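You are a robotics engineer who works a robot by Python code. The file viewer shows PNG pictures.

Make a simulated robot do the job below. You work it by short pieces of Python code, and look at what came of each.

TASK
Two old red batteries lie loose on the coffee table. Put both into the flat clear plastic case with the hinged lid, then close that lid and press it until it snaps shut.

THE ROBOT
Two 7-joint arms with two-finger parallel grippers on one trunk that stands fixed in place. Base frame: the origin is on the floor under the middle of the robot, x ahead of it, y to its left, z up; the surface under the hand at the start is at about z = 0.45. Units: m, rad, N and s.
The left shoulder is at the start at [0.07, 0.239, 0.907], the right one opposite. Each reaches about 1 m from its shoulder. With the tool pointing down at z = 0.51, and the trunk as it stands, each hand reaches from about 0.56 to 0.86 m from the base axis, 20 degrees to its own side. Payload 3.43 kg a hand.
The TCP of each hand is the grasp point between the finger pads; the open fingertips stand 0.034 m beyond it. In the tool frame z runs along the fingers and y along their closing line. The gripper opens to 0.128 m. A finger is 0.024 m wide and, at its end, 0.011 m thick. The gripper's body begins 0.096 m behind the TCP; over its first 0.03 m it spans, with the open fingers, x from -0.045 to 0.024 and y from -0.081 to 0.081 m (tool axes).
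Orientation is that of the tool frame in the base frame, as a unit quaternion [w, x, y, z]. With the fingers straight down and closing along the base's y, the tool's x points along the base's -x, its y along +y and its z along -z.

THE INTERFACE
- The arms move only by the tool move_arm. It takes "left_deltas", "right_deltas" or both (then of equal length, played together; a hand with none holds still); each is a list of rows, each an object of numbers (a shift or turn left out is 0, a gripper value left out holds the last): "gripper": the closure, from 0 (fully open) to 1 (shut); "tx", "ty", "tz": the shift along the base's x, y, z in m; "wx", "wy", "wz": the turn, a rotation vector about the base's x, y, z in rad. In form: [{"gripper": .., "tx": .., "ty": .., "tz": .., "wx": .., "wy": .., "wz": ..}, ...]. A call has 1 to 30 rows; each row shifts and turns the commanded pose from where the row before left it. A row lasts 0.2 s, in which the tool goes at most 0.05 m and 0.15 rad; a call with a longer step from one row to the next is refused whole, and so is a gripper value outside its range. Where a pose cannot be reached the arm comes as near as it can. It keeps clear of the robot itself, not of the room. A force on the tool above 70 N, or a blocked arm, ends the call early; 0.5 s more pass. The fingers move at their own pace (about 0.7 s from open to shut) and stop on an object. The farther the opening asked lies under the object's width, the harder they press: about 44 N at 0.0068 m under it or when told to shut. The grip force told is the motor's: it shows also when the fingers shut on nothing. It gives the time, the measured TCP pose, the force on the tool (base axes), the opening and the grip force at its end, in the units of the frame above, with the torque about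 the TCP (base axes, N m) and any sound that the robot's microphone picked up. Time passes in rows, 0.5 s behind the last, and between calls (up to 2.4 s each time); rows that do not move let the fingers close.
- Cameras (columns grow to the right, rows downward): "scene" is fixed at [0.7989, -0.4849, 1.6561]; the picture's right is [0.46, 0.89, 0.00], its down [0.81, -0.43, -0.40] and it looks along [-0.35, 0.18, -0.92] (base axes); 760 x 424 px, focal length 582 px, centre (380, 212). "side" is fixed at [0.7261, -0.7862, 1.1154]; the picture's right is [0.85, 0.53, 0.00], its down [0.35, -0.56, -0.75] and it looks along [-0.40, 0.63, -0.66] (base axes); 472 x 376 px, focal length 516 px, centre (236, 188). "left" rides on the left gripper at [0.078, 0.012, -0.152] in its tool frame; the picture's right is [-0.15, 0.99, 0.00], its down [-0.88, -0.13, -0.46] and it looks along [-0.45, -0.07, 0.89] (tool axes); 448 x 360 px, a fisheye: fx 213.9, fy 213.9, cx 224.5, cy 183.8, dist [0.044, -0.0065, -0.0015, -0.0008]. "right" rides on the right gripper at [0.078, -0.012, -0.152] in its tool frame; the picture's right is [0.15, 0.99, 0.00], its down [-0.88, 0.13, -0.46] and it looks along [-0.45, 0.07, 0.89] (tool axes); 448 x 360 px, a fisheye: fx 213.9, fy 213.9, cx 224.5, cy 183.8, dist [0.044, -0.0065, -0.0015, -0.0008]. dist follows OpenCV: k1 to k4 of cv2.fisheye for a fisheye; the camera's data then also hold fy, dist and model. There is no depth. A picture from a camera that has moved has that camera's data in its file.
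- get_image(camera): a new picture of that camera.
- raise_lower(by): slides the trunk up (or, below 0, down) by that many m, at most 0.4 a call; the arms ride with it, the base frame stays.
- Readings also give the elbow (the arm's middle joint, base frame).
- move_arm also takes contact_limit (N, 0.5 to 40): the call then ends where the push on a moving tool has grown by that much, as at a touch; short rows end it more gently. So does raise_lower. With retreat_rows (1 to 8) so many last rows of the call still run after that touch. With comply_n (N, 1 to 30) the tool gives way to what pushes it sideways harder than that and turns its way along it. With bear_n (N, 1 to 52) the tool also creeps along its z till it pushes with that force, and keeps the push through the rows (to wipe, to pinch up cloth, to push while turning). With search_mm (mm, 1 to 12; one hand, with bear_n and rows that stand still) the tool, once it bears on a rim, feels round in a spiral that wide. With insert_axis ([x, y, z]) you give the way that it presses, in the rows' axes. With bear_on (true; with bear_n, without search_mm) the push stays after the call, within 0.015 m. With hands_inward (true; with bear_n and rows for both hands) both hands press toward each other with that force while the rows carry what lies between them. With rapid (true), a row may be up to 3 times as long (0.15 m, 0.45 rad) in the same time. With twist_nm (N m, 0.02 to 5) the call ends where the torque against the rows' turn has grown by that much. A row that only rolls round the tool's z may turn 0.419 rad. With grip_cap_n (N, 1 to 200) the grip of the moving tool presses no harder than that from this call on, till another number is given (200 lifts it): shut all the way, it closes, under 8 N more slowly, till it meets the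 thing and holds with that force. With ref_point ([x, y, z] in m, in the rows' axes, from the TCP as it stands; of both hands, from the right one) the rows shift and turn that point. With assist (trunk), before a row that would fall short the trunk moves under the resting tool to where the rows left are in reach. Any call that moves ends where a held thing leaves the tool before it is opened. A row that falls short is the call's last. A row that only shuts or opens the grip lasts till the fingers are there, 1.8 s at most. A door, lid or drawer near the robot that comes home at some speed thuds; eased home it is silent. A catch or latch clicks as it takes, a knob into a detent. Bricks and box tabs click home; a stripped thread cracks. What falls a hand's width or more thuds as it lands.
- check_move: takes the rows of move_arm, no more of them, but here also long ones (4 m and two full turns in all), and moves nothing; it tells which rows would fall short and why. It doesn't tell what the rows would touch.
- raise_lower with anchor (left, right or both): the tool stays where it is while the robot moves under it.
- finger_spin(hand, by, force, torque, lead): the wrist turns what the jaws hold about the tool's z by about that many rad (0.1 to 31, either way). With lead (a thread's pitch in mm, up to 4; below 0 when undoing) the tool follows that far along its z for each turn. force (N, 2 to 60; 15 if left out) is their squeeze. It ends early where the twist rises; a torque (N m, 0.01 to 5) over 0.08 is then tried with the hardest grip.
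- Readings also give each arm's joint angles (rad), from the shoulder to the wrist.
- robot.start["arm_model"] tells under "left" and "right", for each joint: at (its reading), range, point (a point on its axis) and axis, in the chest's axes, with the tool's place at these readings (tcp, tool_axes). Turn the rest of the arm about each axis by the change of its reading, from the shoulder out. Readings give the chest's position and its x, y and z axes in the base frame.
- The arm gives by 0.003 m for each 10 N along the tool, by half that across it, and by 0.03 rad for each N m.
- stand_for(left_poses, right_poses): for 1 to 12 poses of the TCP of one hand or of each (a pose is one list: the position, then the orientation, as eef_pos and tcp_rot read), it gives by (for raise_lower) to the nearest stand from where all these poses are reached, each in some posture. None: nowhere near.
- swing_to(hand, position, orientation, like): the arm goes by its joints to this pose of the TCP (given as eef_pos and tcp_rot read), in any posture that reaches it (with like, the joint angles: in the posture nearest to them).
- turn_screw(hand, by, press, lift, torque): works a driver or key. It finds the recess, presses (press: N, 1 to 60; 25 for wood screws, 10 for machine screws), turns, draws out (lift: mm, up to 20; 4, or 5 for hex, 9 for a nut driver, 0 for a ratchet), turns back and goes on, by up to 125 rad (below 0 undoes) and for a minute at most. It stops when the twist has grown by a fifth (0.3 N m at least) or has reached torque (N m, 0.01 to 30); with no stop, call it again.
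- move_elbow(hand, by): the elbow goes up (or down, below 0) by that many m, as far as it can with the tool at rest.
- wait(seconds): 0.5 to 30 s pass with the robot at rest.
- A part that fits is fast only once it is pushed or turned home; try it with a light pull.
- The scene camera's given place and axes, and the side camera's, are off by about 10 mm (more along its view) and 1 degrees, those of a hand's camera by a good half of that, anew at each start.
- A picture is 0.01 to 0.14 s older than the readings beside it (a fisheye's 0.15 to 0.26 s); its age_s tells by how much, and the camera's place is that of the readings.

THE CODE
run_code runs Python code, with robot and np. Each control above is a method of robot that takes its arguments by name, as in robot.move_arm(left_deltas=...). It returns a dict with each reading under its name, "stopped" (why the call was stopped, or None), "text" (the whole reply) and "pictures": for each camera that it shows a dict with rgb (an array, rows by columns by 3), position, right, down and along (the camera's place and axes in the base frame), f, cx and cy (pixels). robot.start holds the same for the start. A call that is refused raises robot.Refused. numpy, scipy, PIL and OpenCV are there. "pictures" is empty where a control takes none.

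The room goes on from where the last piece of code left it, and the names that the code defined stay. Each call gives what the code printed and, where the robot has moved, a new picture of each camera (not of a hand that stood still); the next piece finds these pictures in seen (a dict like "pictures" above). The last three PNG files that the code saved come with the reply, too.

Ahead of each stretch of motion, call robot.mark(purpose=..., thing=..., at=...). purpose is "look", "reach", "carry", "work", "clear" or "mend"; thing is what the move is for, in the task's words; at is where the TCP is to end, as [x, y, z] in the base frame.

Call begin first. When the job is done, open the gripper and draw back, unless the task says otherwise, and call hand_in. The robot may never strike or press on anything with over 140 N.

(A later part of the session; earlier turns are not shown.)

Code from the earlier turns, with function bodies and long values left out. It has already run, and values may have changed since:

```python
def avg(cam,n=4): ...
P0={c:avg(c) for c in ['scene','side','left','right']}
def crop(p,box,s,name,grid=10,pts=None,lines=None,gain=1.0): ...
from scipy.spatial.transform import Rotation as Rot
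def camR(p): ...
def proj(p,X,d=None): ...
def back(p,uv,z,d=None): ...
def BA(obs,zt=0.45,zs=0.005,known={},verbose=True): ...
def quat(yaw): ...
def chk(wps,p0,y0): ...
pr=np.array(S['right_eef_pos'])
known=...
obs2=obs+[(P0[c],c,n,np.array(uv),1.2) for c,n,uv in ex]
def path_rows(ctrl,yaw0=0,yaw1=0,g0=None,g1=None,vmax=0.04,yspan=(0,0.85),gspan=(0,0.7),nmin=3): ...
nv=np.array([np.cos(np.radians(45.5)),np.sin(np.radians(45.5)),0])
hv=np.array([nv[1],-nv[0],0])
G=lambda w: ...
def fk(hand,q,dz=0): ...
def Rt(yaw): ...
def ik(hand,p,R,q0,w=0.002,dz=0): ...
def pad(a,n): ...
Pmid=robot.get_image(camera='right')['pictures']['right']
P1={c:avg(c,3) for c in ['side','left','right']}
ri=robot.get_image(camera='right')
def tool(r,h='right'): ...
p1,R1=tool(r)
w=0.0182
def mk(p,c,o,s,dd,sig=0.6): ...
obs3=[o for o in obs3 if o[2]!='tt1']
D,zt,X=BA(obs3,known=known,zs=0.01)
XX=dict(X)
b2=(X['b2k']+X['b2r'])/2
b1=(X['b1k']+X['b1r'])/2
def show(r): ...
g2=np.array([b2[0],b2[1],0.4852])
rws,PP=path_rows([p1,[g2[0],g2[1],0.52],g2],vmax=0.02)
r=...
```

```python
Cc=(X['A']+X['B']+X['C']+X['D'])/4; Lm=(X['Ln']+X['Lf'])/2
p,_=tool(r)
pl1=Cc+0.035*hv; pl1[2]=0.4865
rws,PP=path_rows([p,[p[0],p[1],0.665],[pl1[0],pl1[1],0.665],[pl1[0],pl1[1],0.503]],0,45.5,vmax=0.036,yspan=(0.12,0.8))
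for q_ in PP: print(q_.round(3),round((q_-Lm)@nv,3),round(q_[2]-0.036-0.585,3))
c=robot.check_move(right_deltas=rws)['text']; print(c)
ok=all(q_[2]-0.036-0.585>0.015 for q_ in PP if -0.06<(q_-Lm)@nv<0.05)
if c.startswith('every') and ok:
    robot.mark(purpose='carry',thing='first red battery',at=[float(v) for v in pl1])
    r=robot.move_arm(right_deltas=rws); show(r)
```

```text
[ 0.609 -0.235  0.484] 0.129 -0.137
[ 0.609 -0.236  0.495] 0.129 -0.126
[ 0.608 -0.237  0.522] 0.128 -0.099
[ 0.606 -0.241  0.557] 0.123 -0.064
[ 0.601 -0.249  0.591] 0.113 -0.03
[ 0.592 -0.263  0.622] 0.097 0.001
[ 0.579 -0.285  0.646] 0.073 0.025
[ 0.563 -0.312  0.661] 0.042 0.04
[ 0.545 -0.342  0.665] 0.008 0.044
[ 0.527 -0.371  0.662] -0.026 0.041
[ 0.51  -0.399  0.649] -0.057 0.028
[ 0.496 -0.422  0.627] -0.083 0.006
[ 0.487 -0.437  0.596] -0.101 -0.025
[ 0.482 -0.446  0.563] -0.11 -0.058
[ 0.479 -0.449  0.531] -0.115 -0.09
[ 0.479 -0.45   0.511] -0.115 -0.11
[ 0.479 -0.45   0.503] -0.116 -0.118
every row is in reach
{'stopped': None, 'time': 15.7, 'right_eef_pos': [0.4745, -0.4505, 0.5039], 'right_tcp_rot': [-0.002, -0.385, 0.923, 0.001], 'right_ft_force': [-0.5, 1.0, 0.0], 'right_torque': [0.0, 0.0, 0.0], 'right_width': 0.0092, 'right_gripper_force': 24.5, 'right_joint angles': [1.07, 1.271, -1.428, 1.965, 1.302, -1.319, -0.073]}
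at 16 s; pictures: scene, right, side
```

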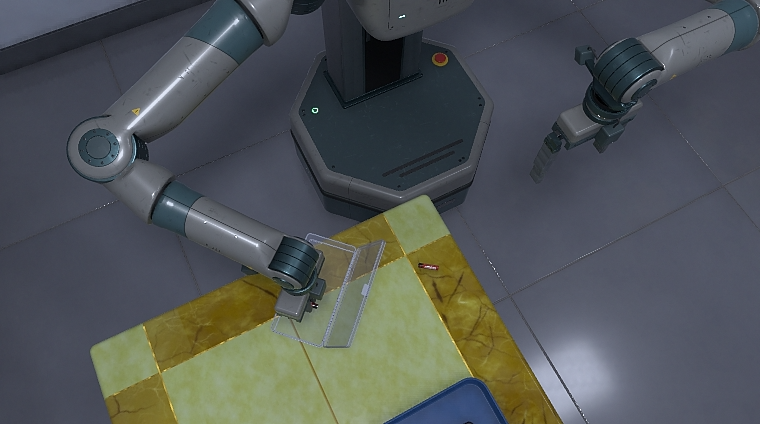

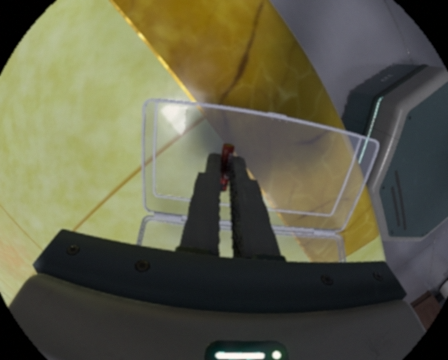

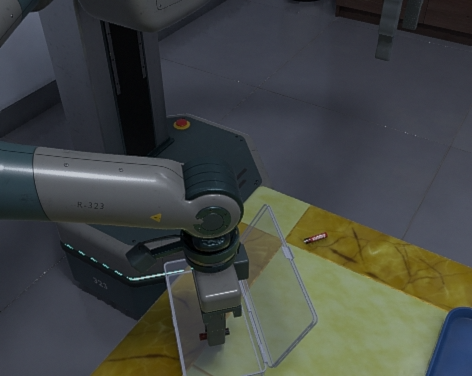

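```python
P2=avg('right',3)
robot.mark(purpose='carry',thing='first red battery',at=[float(v) for v in pl1])
dz=0.4862-0.5035
r=robot.move_arm(right_deltas=[dict(tz=dz*f) for f in (0.3,0.3,0.2,0.12,0.08)],contact_limit=3); show(r)
p,_=tool(r)
assert p[2]<0.490
yaw1=54.2
pre=np.array([b1[0],b1[1],0.525])
robot.mark(purpose='clear',thing='first red battery',at=[float(v) for v in p])
r=robot.move_arm(right_deltas=[dict(gripper=G(0.016)),dict(gripper=G(0.032))]); show(r)
P3=robot.get_image(camera='right')['pictures']['right']
p,_=tool(r)
rws,PP=path_rows([p,[p[0],p[1],0.67],[pre[0],pre[1],0.665],pre],45.5,yaw1,vmax=0.036,yspan=(0.2,0.8))
ok=all(q_[2]-0.034-0.585>0.015 for q_ in PP if -0.05<(q_-Lm)@nv<0.05)
c=robot.check_move(right_deltas=rws)['text']; print(c,ok)
if c.startswith('every') and ok and r['right_width']>0.025:
    robot.mark(purpose='reach',thing='second red battery',at=[float(b1[0]),float(b1[1]),0.485])
    r=robot.move_arm(right_deltas=rws); show(r)
crop(P2,(120,80,400,280),4,'a.png')
```

```text
{'stopped': "stopped in row 5 (right hand): the force on the tool changed by as much as was asked; the commanded pose now lies on the row's line, as far along as the tool got", 'time': 17.5, 'right_eef_pos': [0.4777, -0.4503, 0.4869], 'right_tcp_rot': [-0.002, -0.385, 0.923, 0.001], 'right_ft_force': [0.3, 0.0, 1.3], 'right_torque': [0.01, -0.02, -0.01], 'right_width': 0.0092, 'right_gripper_force': 24.7, 'right_joint angles': [1.042, 1.258, -1.436, 1.943, 1.279, -1.29, -0.075]}
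  > stopped in row 5 (right hand): the force on the tool changed by as much as was asked; the commanded pose now lies on the row's line, as far along as the tool got
{'stopped': None, 'time': 18.5, 'right_eef_pos': [0.4781, -0.4501, 0.4869], 'right_tcp_rot': [-0.002, -0.385, 0.923, 0.002], 'right_ft_force': [-0.9, -0.5, 1.2], 'right_torque': [-0.02, -0.01, -0.03], 'right_width': 0.0323, 'right_gripper_force': 0.0, 'right_joint angles': [1.042, 1.257, -1.435, 1.939, 1.281, -1.29, -0.077]}
every row is in reach True
{'stopped': None, 'time': 22.3, 'right_eef_pos': [0.512, -0.1877, 0.5257], 'right_tcp_rot': [-0.001, -0.455, 0.89, 0.002], 'right_ft_force': [0.0, -0.2, 0.3], 'right_torque': [0.03, -0.01, 0.02], 'right_width': 0.0323, 'right_gripper_force': 0.0, 'right_joint angles': [1.161, 0.733, -1.44, 2.033, 1.234, -1.569, 0.335]}
at 22 s; pictures: scene, right, side, a.png
```

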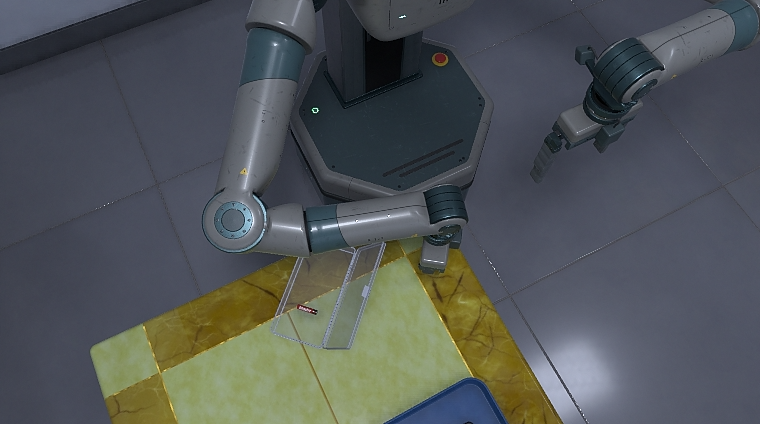

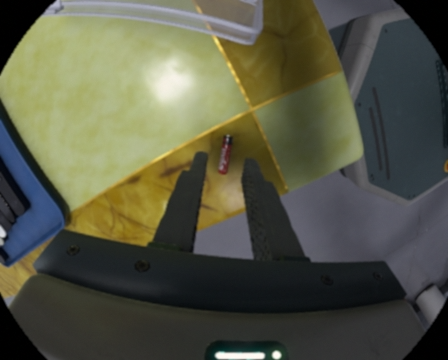

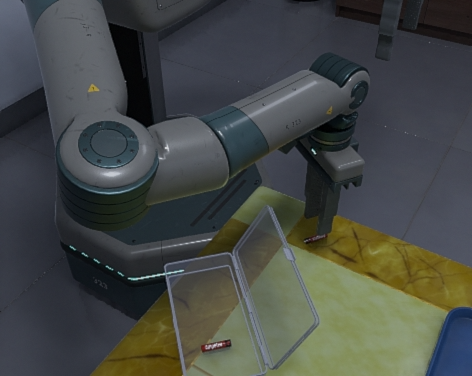

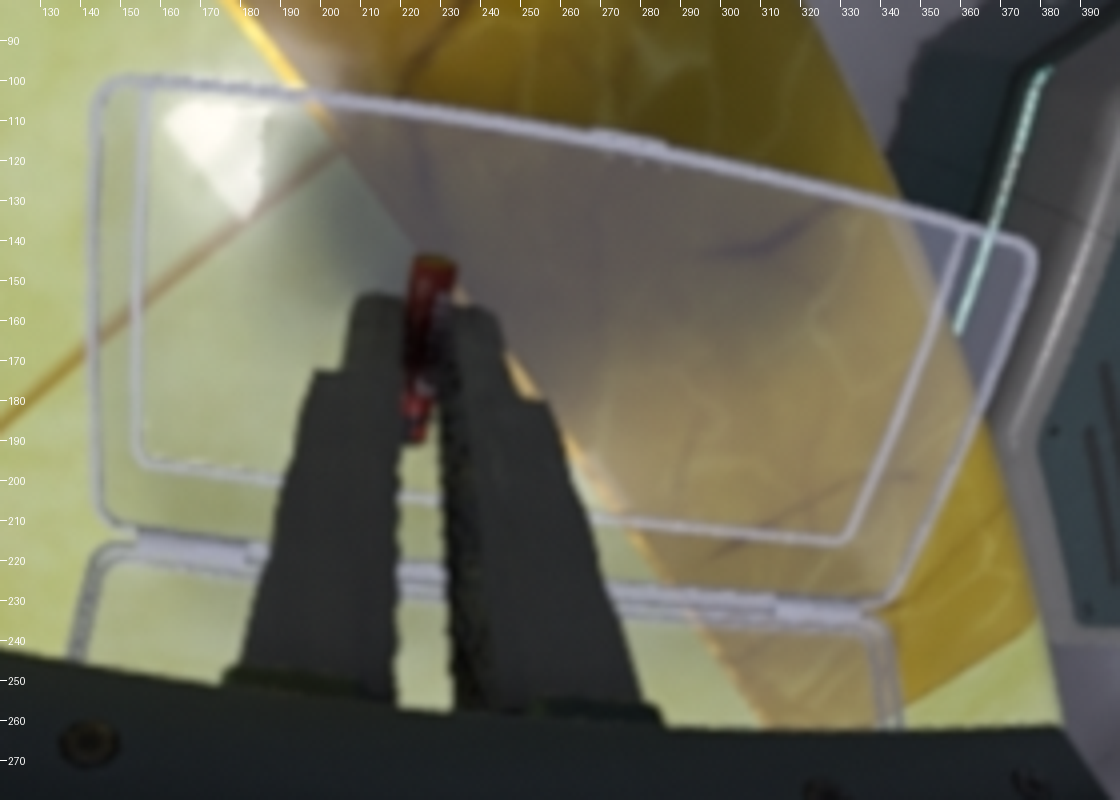

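```python
P4={c:avg(c,3) for c in ['scene','side','right']}
crop(P4['right'],(180,100,280,200),10,'a.png',pts=proj(P4['right'],[X['b1k'],X['b1r'],X['cross']],D['right']),gain=1.4)
crop(P4['side'],(150,190,390,376),5,'b.png',pts=proj(P4['side'],[X[n] for n in ['A','B','C','Ln','Lf','tab']],D['side']),gain=1.3)
```

```text
at 22 s; pictures: a.png, b.png
```

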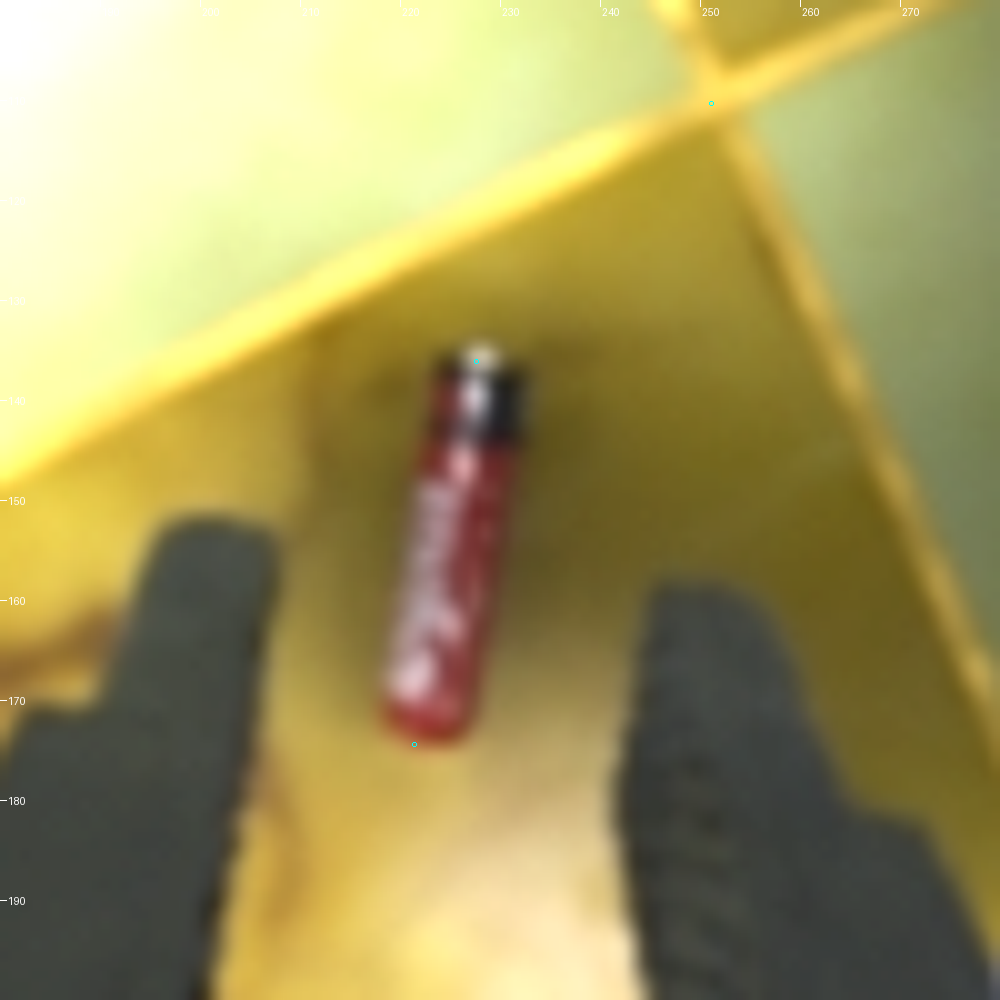

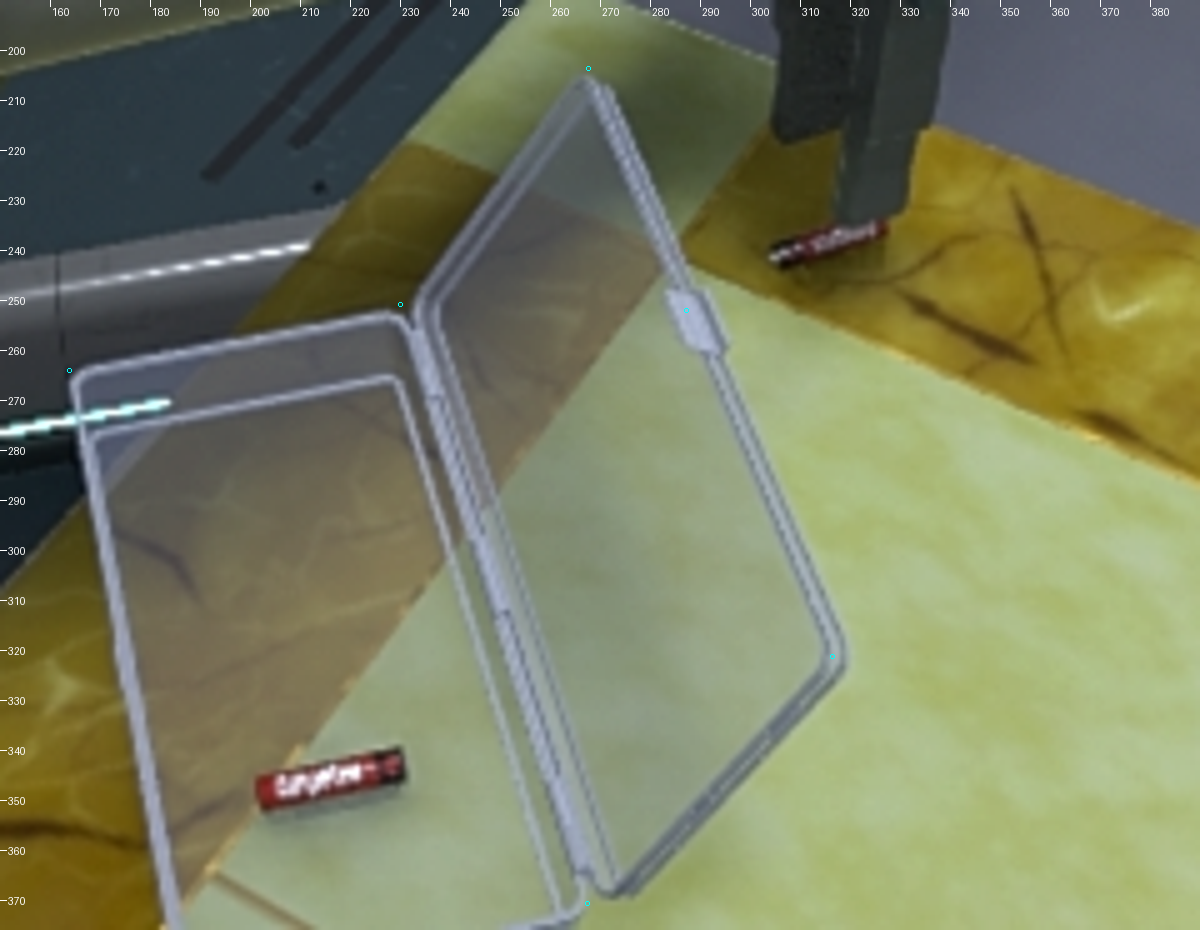

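```python
off=camR(P0['right']).T@(pr-P0['right']['position'])
def tcp_now():
    pp=robot.get_image(camera='right')['pictures']['right']; return pp['position']+camR(pp)@off
p=tcp_now(); print(p)
e1=back(P4['right'],(228.2,135.5),0.4545,D['right']); e2=back(P4['right'],(222.5,174.2),0.4545,D['right'])
g1=(e1+e2)/2; g1[2]=0.4850; v=e2-e1; yb=np.degrees(np.arctan2(v[1],v[0])); print(g1,yb)
yaw2=(yb+yaw1)/2
robot.mark(purpose='reach',thing='second red battery',at=[float(v) for v in g1])
rws,PP=path_rows([p,[g1[0],g1[1],0.51],g1],yaw1,yaw2,vmax=0.02)
r=robot.move_arm(right_deltas=rws,contact_limit=5); show(r)
assert r['stopped'] is None and r['right_eef_pos'][2]<0.4865
r=robot.move_arm(right_deltas=[dict(gripper=1.0)],grip_cap_n=18); show(r)
assert 0.007<r['right_width']<0.012
p,_=tool(r); zg=p[2]
pl2=Cc-0.025*hv; pl2[2]=0.4875
rws,PP=path_rows([p,[p[0],p[1],0.668],[pl2[0],pl2[1],0.665],[pl2[0],pl2[1],0.503]],yaw2,45.5,vmax=0.036,yspan=(0.15,0.8))
c=robot.check_move(right_deltas=rws)['text']; print(c)
ok=all(q_[2]-0.036-0.585>0.015 for q_ in PP if -0.06<(q_-Lm)@nv<0.05); print(ok)
if c.startswith('every') and ok:
    robot.mark(purpose='carry',thing='second red battery',at=[float(v) for v in pl2])
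    r=robot.move_arm(right_deltas=rws); show(r)
```

```text
[ 0.51270246 -0.18942954  0.52454287]
[ 0.51244955 -0.18702945  0.485     ] 54.91632561442781
{'stopped': None, 'time': 24.3, 'right_eef_pos': [0.5141, -0.1844, 0.4861], 'right_tcp_rot': [0.001, -0.458, 0.889, 0.002], 'right_ft_force': [-0.5, -0.2, 0.0], 'right_torque': [0.0, 0.01, -0.02], 'right_width': 0.0323, 'right_gripper_force': 0.0, 'right_joint angles': [1.105, 0.716, -1.466, 1.983, 1.169, -1.52, 0.305]}
{'stopped': None, 'time': 26.3, 'right_eef_pos': [0.5138, -0.1847, 0.486], 'right_tcp_rot': [0.001, -0.458, 0.889, 0.002], 'right_ft_force': [0.4, 0.6, -0.7], 'right_torque': [-0.02, 0.01, 0.0], 'right_width': 0.0095, 'right_gripper_force': 24.9, 'right_joint angles': [1.105, 0.717, -1.466, 1.984, 1.168, -1.52, 0.305]}
every row is in reach
True
{'stopped': None, 'time': 30.0, 'right_eef_pos': [0.4351, -0.4078, 0.5041], 'right_tcp_rot': [-0.001, -0.388, 0.922, 0.003], 'right_ft_force': [0.6, 0.5, -0.9], 'right_torque': [0.01, -0.01, -0.01], 'right_width': 0.0095, 'right_gripper_force': 25.1, 'right_joint angles': [1.018, 1.279, -1.421, 2.135, 1.23, -1.333, 0.084]}
at 30 s; pictures: scene, right, side
```

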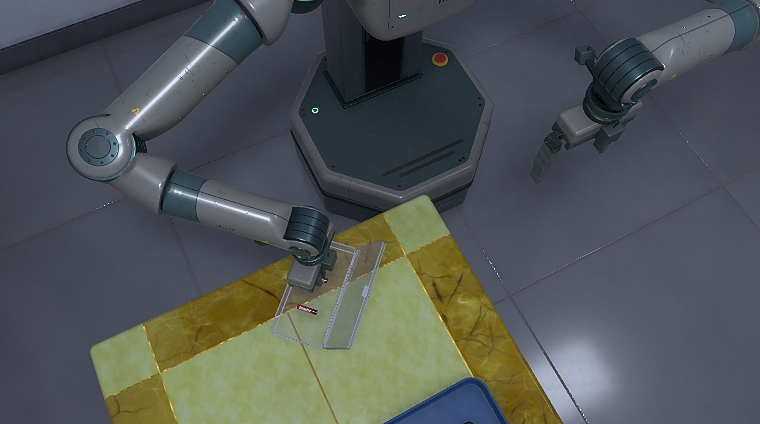

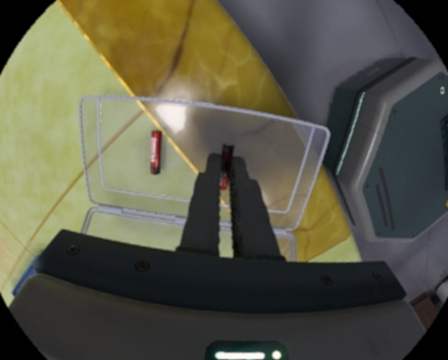

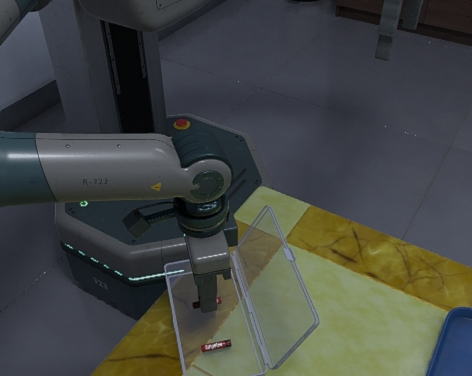

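```python
P5={c:avg(c,3) for c in ['scene','side','right','left']}
def wire(cx,cy,yaw,L,W,zr,ang,th,ho=0.002):
    n=np.array([np.cos(np.radians(yaw)),np.sin(np.radians(yaw)),0]); h=np.array([n[1],-n[0],0]); z=np.array([0,0,1.]); c=np.array([cx,cy,zr])
    def rect(o,a,b): return [o-a,o+a,o+a+b,o-a+b,o-a]
    H=c+n*(W/2+ho); a=np.radians(ang); u=-n*np.cos(a)+z*np.sin(a); w=n*np.sin(a)+z*np.cos(a)
    Ls=[rect(c-n*W/2,h*L/2,n*W),rect(H+u*ho,h*L/2,u*W),rect(H+u*ho+w*th,h*L/2,u*W)]
    return [np.vstack([np.linspace(l[i],l[i+1],15) for i in range(4)]) for l in Ls]
M=[Cc[0]+0.002,Cc[1]-0.001,45.5,0.22,0.108,0.477,122,0.007]
def ov(p,c,box,s,name,M,gain=1.2): crop(p,box,s,name,lines=[proj(p,l,D[c]) for l in wire(*M)],gain=gain)
ov(P5['right'],'right',(60,80,350,280),4,'a.png',M)
ov(P4['side'],'side',(150,190,340,376),6,'b.png',M)
ov(P1['right'],'right',(0,0,150,190),6,'c.png',[Cc[0],Cc[1]]+M[2:],1.0)
```

```text
at 30 s; pictures: a.png, b.png, c.png
```

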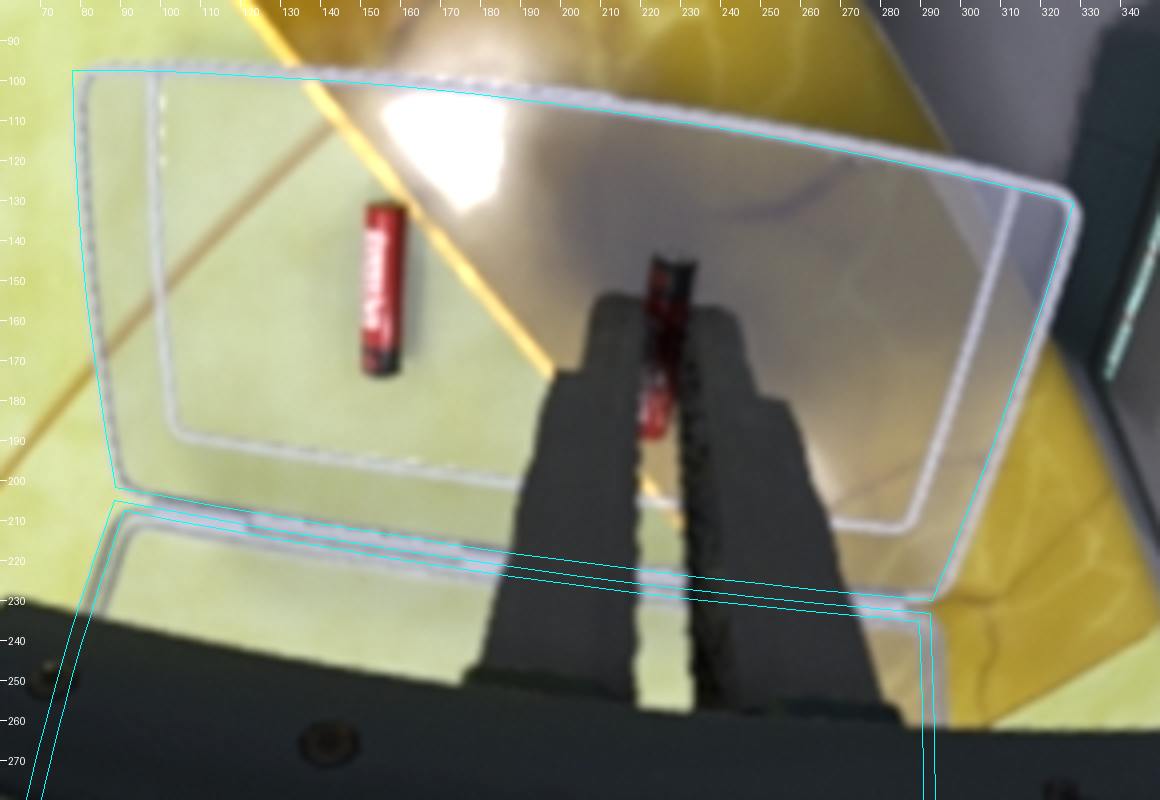

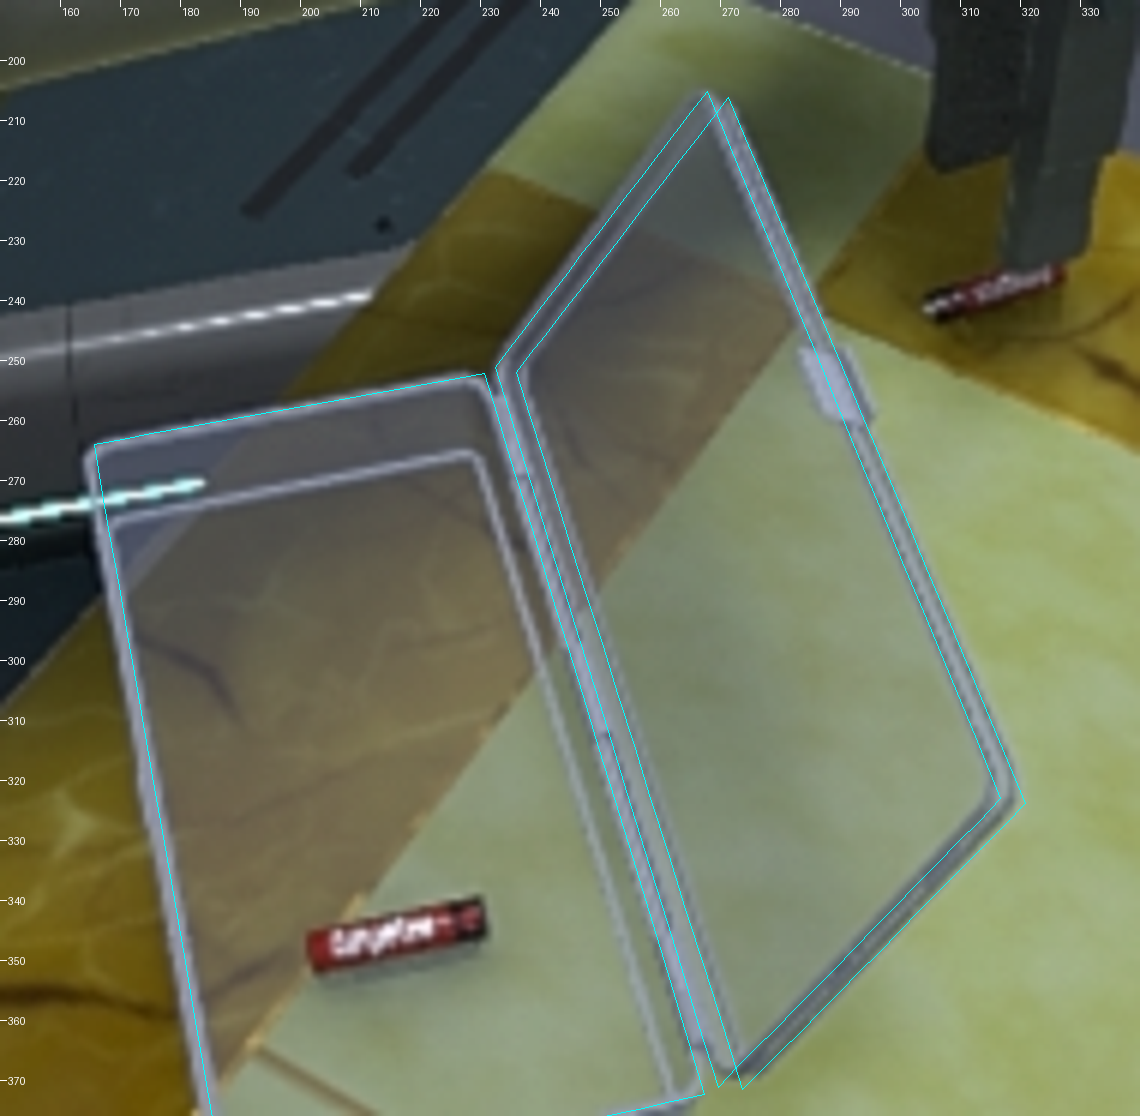

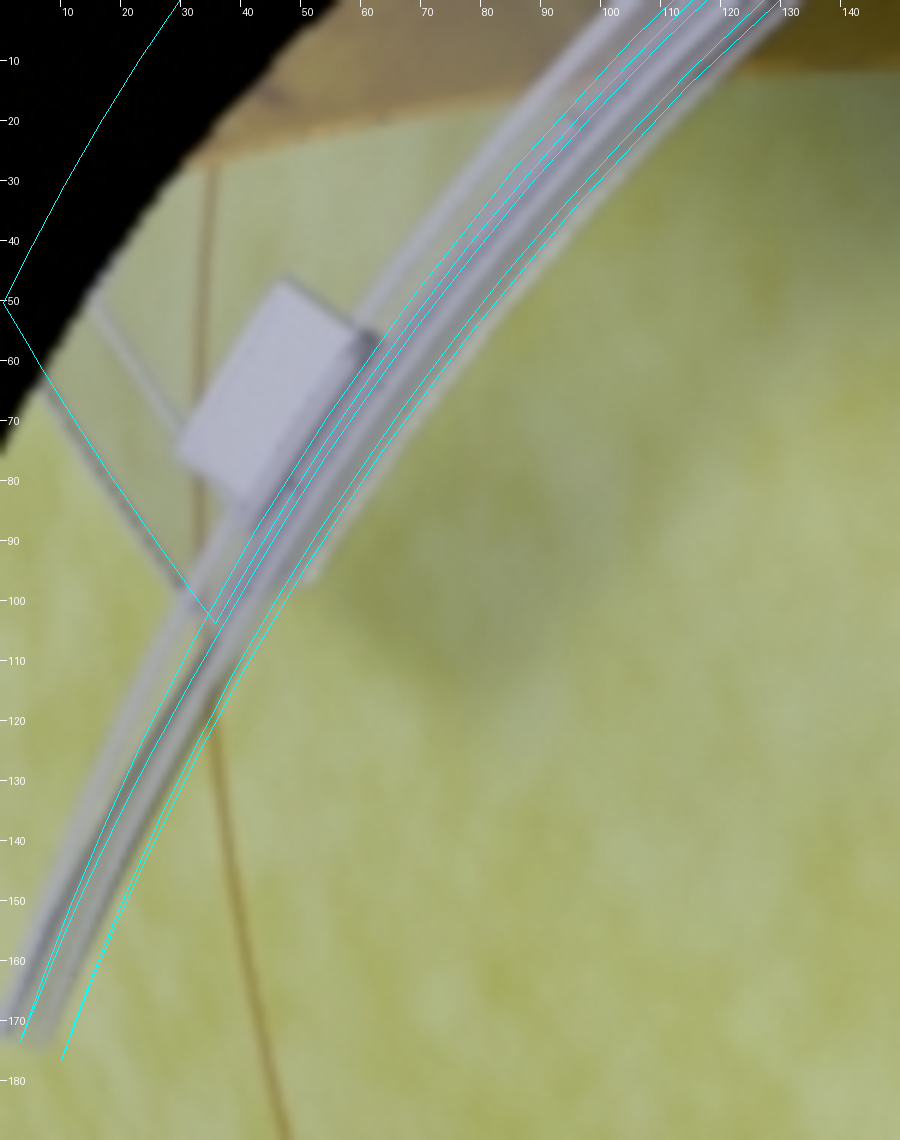

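```python
robot.mark(purpose='carry',thing='second red battery',at=[float(pl2[0]),float(pl2[1]),0.4885])
dz=0.4885-0.5035
r=robot.move_arm(right_deltas=[dict(tz=dz*f) for f in (0.3,0.3,0.2,0.12,0.08)],contact_limit=3); show(r)
p,_=tool(r)
assert p[2]<0.4915
robot.mark(purpose='clear',thing='second red battery',at=[float(v) for v in p])
r=robot.move_arm(right_deltas=[dict(gripper=G(0.016)),dict(gripper=G(0.030))]); show(r)
p,_=tool(r)
C0=np.array([Cc[0]+0.0007,Cc[1]-0.0005,0.477]); H=C0+nv*0.0575; ez=np.array([0,0,1.])
def lid_tcp(a,H=H,rc=0.097,th=0.007,R=0.112):
    a=np.radians(a); u=np.array([-np.cos(a),np.sin(a)]); w=np.array([np.sin(a),np.cos(a)])
    F=R*u+th*w-[0,R-rc] if a>np.pi/2 else rc*u+th*w
    return H+nv*(F[0]+0.012)+ez*(F[1]+0.034)
beh=lid_tcp(122)+nv*0.014
rws,PP=path_rows([p,[p[0],p[1],0.66],[*(beh+nv*0.025)[:2],0.67],beh],vmax=0.034)
for q_ in PP: print(q_.round(3),round((q_-H)@nv,3),round(q_[2]-0.034-H[2],3))
c=robot.check_move(right_deltas=rws)['text']; print(c)
ok=all(q_[2]-0.034-0.585>0.012 for q_ in PP if 0.02<(q_-H)@nv<0.085); print(ok)
if c.startswith('every') and ok and r['right_width']>0.025:
    robot.mark(purpose='reach',thing='hinged lid of the clear case',at=[float(v) for v in beh])
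    r=robot.move_arm(right_deltas=rws); show(r)
```

```text
{'stopped': "stopped in row 5 (right hand): the force on the tool changed by as much as was asked; the commanded pose now lies on the row's line, as far along as the tool got", 'time': 31.8, 'right_eef_pos': [0.4346, -0.4087, 0.4894], 'right_tcp_rot': [-0.001, -0.388, 0.922, 0.004], 'right_ft_force': [-0.1, -1.3, 0.1], 'right_torque': [0.03, -0.08, -0.01], 'right_width': 0.0095, 'right_gripper_force': 25.1, 'right_joint angles': [0.993, 1.271, -1.429, 2.119, 1.206, -1.309, 0.086]}
  > stopped in row 5 (right hand): the force on the tool changed by as much as was asked; the commanded pose now lies on the row's line, as far along as the tool got
{'stopped': None, 'time': 32.5, 'right_eef_pos': [0.4349, -0.4092, 0.489], 'right_tcp_rot': [-0.001, -0.388, 0.921, 0.003], 'right_ft_force': [-0.5, -0.3, 0.4], 'right_torque': [-0.01, -0.01, 0.04], 'right_width': 0.0303, 'right_gripper_force': 0.1, 'right_joint angles': [0.993, 1.271, -1.428, 2.115, 1.21, -1.307, 0.082]}
[ 0.435 -0.409  0.489] -0.059 -0.022
[ 0.435 -0.409  0.499] -0.059 -0.012
[ 0.436 -0.409  0.524] -0.058 0.013
[ 0.438 -0.407  0.556] -0.055 0.045
[ 0.443 -0.403  0.587] -0.049 0.076
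[ 0.452 -0.396  0.617] -0.038 0.106
[ 0.467 -0.385  0.644] -0.02 0.133
[ 0.488 -0.369  0.661] 0.007 0.15
[ 0.513 -0.35   0.665] 0.038 0.154
[ 0.538 -0.331  0.661] 0.069 0.15
[ 0.558 -0.318  0.641] 0.093 0.13
[ 0.562 -0.316  0.612] 0.096 0.101
[ 0.56  -0.319  0.594] 0.093 0.083
[ 0.559 -0.32   0.587] 0.091 0.076
every row is in reach
True
{'stopped': None, 'time': 35.6, 'right_eef_pos': [0.5606, -0.3202, 0.588], 'right_tcp_rot': [-0.001, -0.388, 0.922, 0.001], 'right_ft_force': [-0.4, -0.2, -0.5], 'right_torque': [0.03, 0.04, 0.02], 'right_width': 0.0303, 'right_gripper_force': 0.0, 'right_joint angles': [1.213, 0.953, -1.304, 1.913, 1.368, -1.609, 0.131]}
at 36 s; pictures: scene, right, side
```

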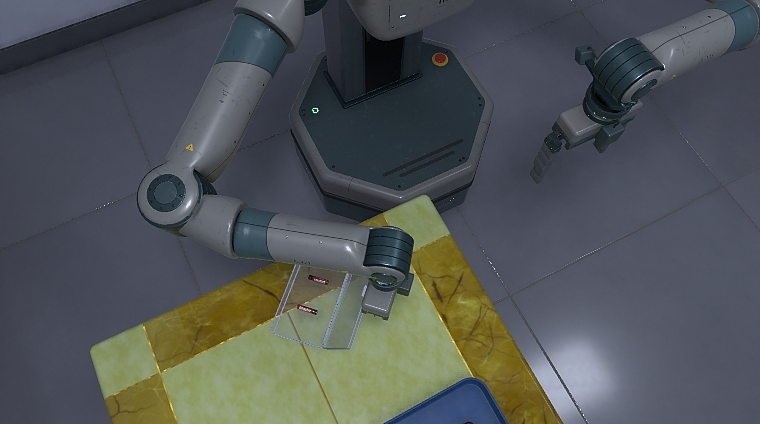

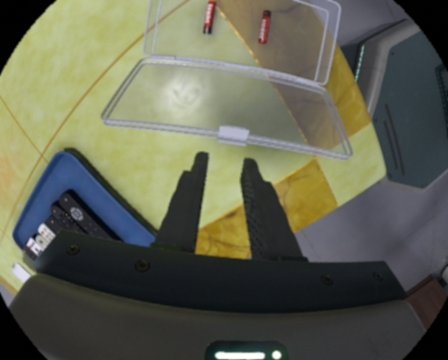

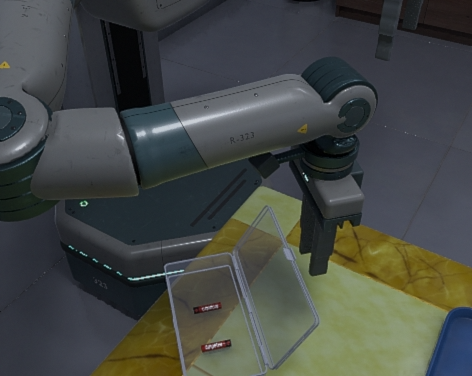

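```python
P6=avg('right',2)
def rows_of(pts): return [dict(tx=float(d[0]),ty=float(d[1]),tz=float(d[2])) for d in np.diff(np.array(pts),axis=0)]
pts=[beh,beh-nv*0.006]+[lid_tcp(a) for a in (122,118,114,110,106,102,100)]
robot.mark(purpose='work',thing='hinged lid of the clear case',at=[float(v) for v in lid_tcp(0)])
r=robot.move_arm(right_deltas=rows_of(pts)); show(r)
M=[C0[0],C0[1],45.5,0.22,0.11,0.477,100,0.007]
ov(robot.get_image(camera='side')['pictures']['side'],'side',(150,170,340,376),5,'a.png',M)
```

```text
{'stopped': None, 'time': 37.6, 'right_eef_pos': [0.5218, -0.3581, 0.605], 'right_tcp_rot': [0.001, -0.388, 0.922, 0.001], 'right_ft_force': [0.9, 1.0, -0.5], 'right_torque': [-0.01, -0.01, -0.02], 'right_width': 0.0303, 'right_gripper_force': 0.0, 'right_joint angles': [1.223, 1.086, -1.302, 2.021, 1.407, -1.599, 0.112]}
at 38 s; pictures: scene, right, side, a.png
```

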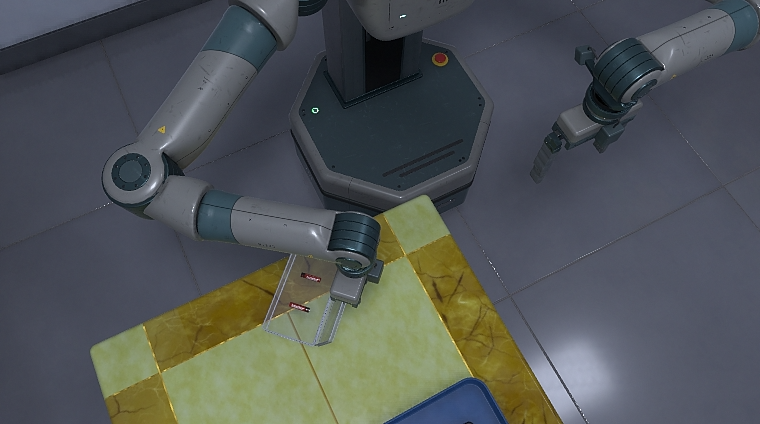

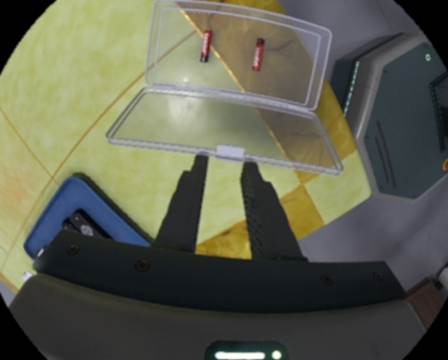

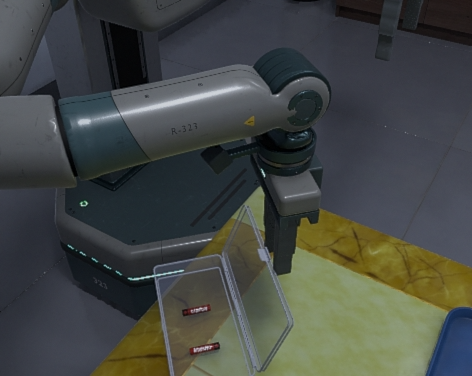

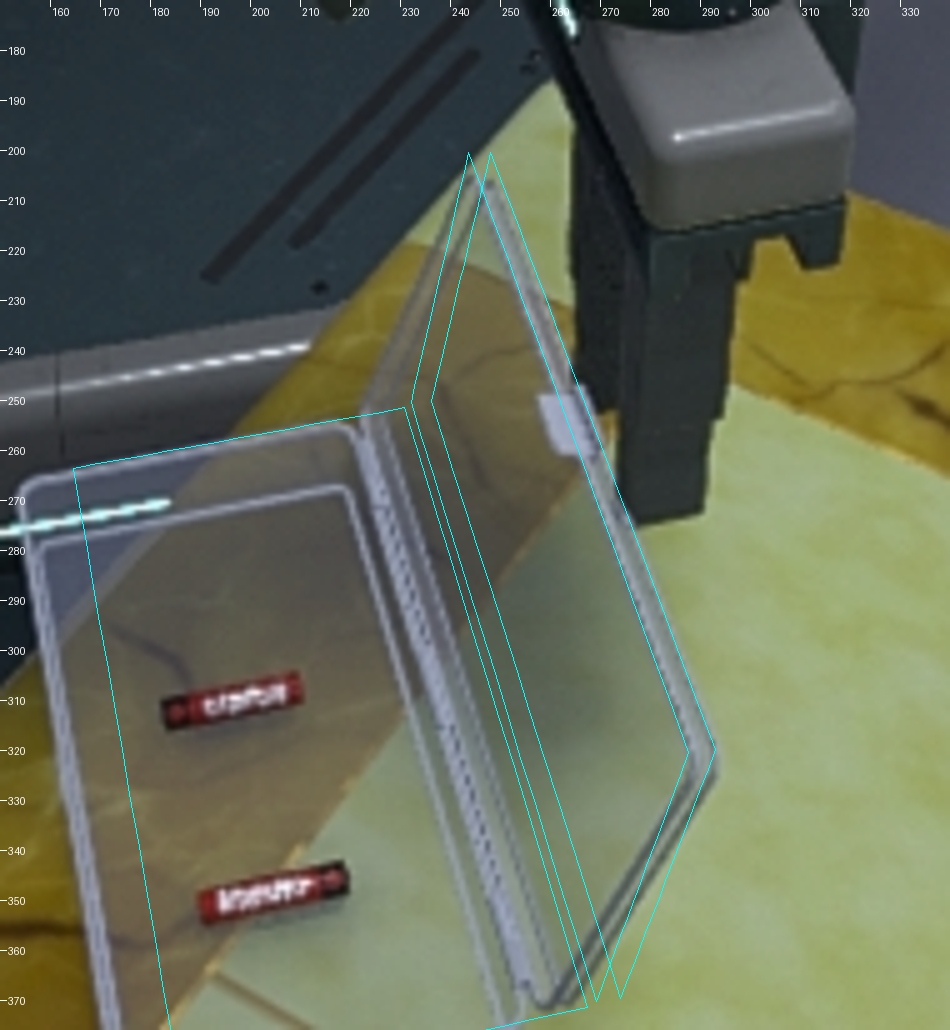

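```python
from scipy.ndimage import gaussian_filter, map_coordinates
from scipy.optimize import minimize
def ridge(p,sg=1.0):
    b=p['rgb'][:,:,2].astype(float); return gaussian_filter(b,sg)-gaussian_filter(b,sg*3.5)
def fit_case(PS,M0,cs=('side','right','scene'),sl=np.arange(-0.03,0.0101,0.002),angs=None):
    Rg={c:ridge(PS[c]) for c in cs}
    def score(M,idx):
        Wl=wire(*M); s=0
        for c in cs:
            uv=proj(PS[c],np.vstack([Wl[i] for i in idx]),D[c])
            s+=np.clip(map_coordinates(Rg[c],[uv[:,1]-.5,uv[:,0]-.5],order=1,cval=0),-10,25).mean()
        return s
    def MM(x,a=M0[6]):
        c=np.array([M0[0],M0[1],0])+nv*x[0]+hv*x[1]; return [c[0],c[1],M0[2]+x[2]*500]+M0[3:6]+[a,M0[7]]
    s0=max(sl,key=lambda s:score(MM([s,0,0]),[0]))
    x0=np.array([s0,0,0]); o=minimize(lambda x:-score(MM(x),[0]),x0,method='Nelder-Mead',options=dict(initial_simplex=np.vstack([x0,x0+np.eye(3)*0.0015]),xatol=1e-5))
    if angs is None: angs=np.arange(0,125,0.5)
    a=max(angs,key=lambda a:score(MM(o.x,a),[1,2]))
    Mn=MM(o.x,a); c=np.array([Mn[0],Mn[1],0.477])
    print('slide n,h',round((c-C0)@nv,4),round((c-C0)@hv,4),'yaw',round(Mn[2],1),'lid',a)
    return Mn
P7={c:avg(c,2) for c in ['scene','side','right']}
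M7=fit_case(P7,M,angs=np.arange(80,125,0.5))
M5=fit_case(P4,M,angs=np.arange(80,130,0.5))
ov(P7['side'],'side',(140,170,340,376),5,'a.png',M7)
ov(P7['right'],'right',(90,0,370,200),4,'b.png',M7)
```

```text
slide n,h -0.0166 0.0016 yaw 45.1 lid 110.0
slide n,h 0.0014 0.0027 yaw 45.2 lid 119.5
at 38 s; pictures: a.png, b.png
```

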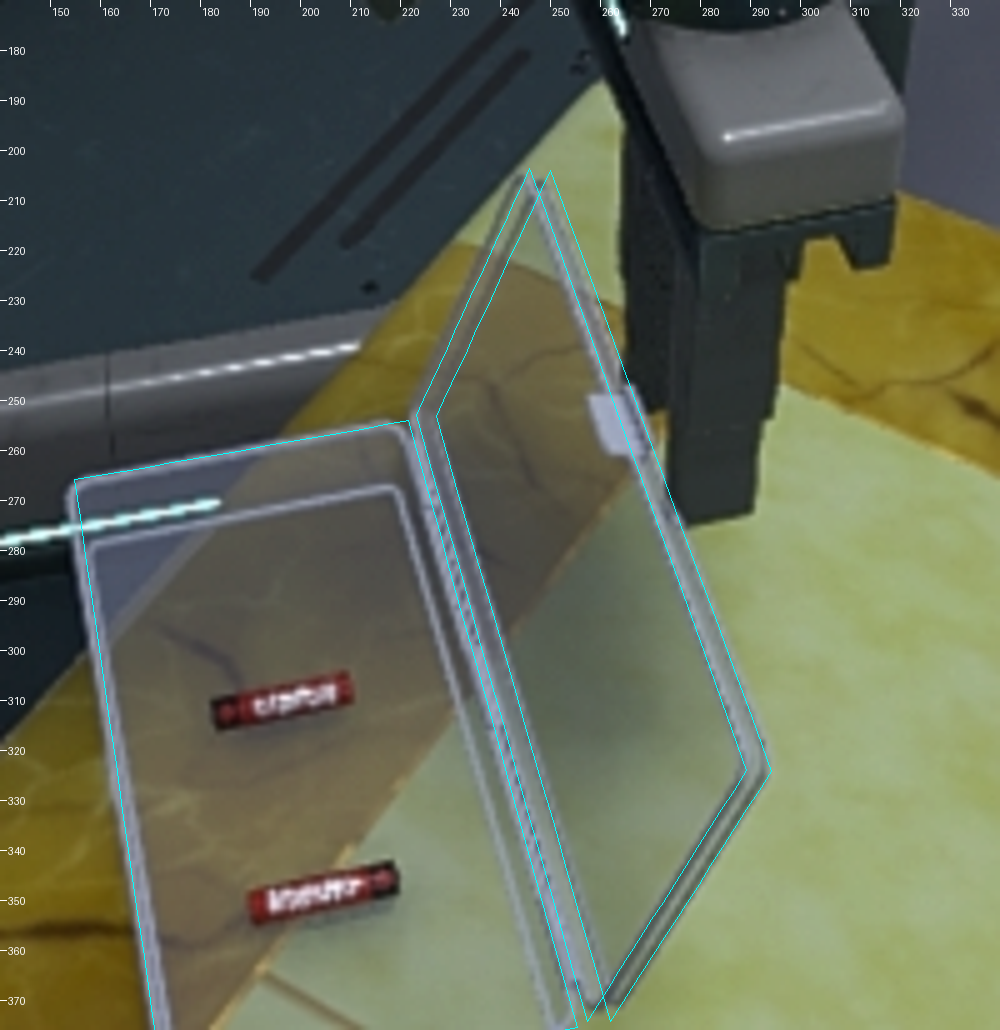

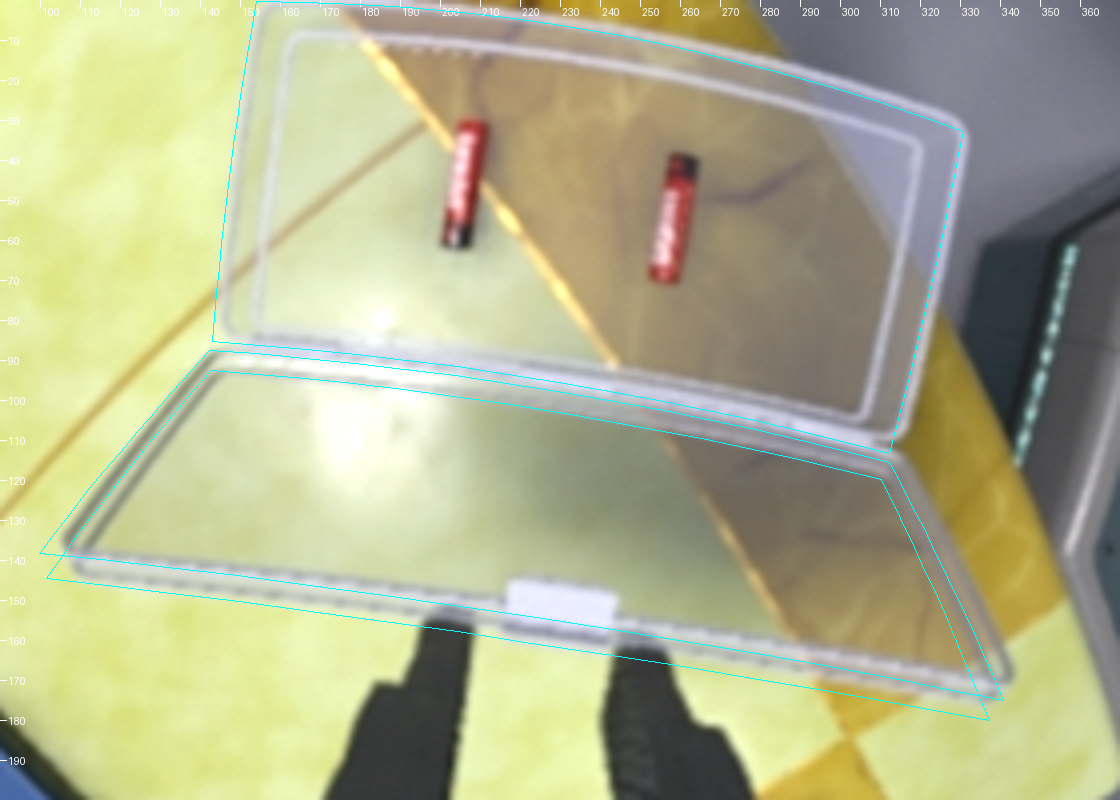

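```python
H=np.array([M7[0],M7[1],0.477])+nv*0.0565-hv*0.0015
robot.mark(purpose='work',thing='hinged lid of the clear case',at=[float(v) for v in lid_tcp(0,H)])
d=(-nv*0.011-ez*0.0005)/7
r=robot.move_arm(right_deltas=[dict(tx=float(d[0]),ty=float(d[1]),tz=float(d[2]))]*7); show(r)
P8={c:avg(c,2) for c in ['scene','side','right']}
M8=fit_case(P8,M7,angs=np.arange(80,125,0.5))
ov(P8['side'],'side',(130,170,330,376),5,'a.png',M8)
```

```text
{'stopped': None, 'time': 39.3, 'right_eef_pos': [0.5151, -0.3653, 0.6043], 'right_tcp_rot': [0.001, -0.388, 0.922, 0.001], 'right_ft_force': [-0.1, 0.6, 0.1], 'right_torque': [0.0, -0.01, -0.01], 'right_width': 0.0303, 'right_gripper_force': 0.0, 'right_joint angles': [1.216, 1.112, -1.299, 2.037, 1.408, -1.593, 0.105]}
slide n,h -0.0165 0.002 yaw 45.2 lid 100.0
at 39 s; pictures: scene, right, side, a.png
```

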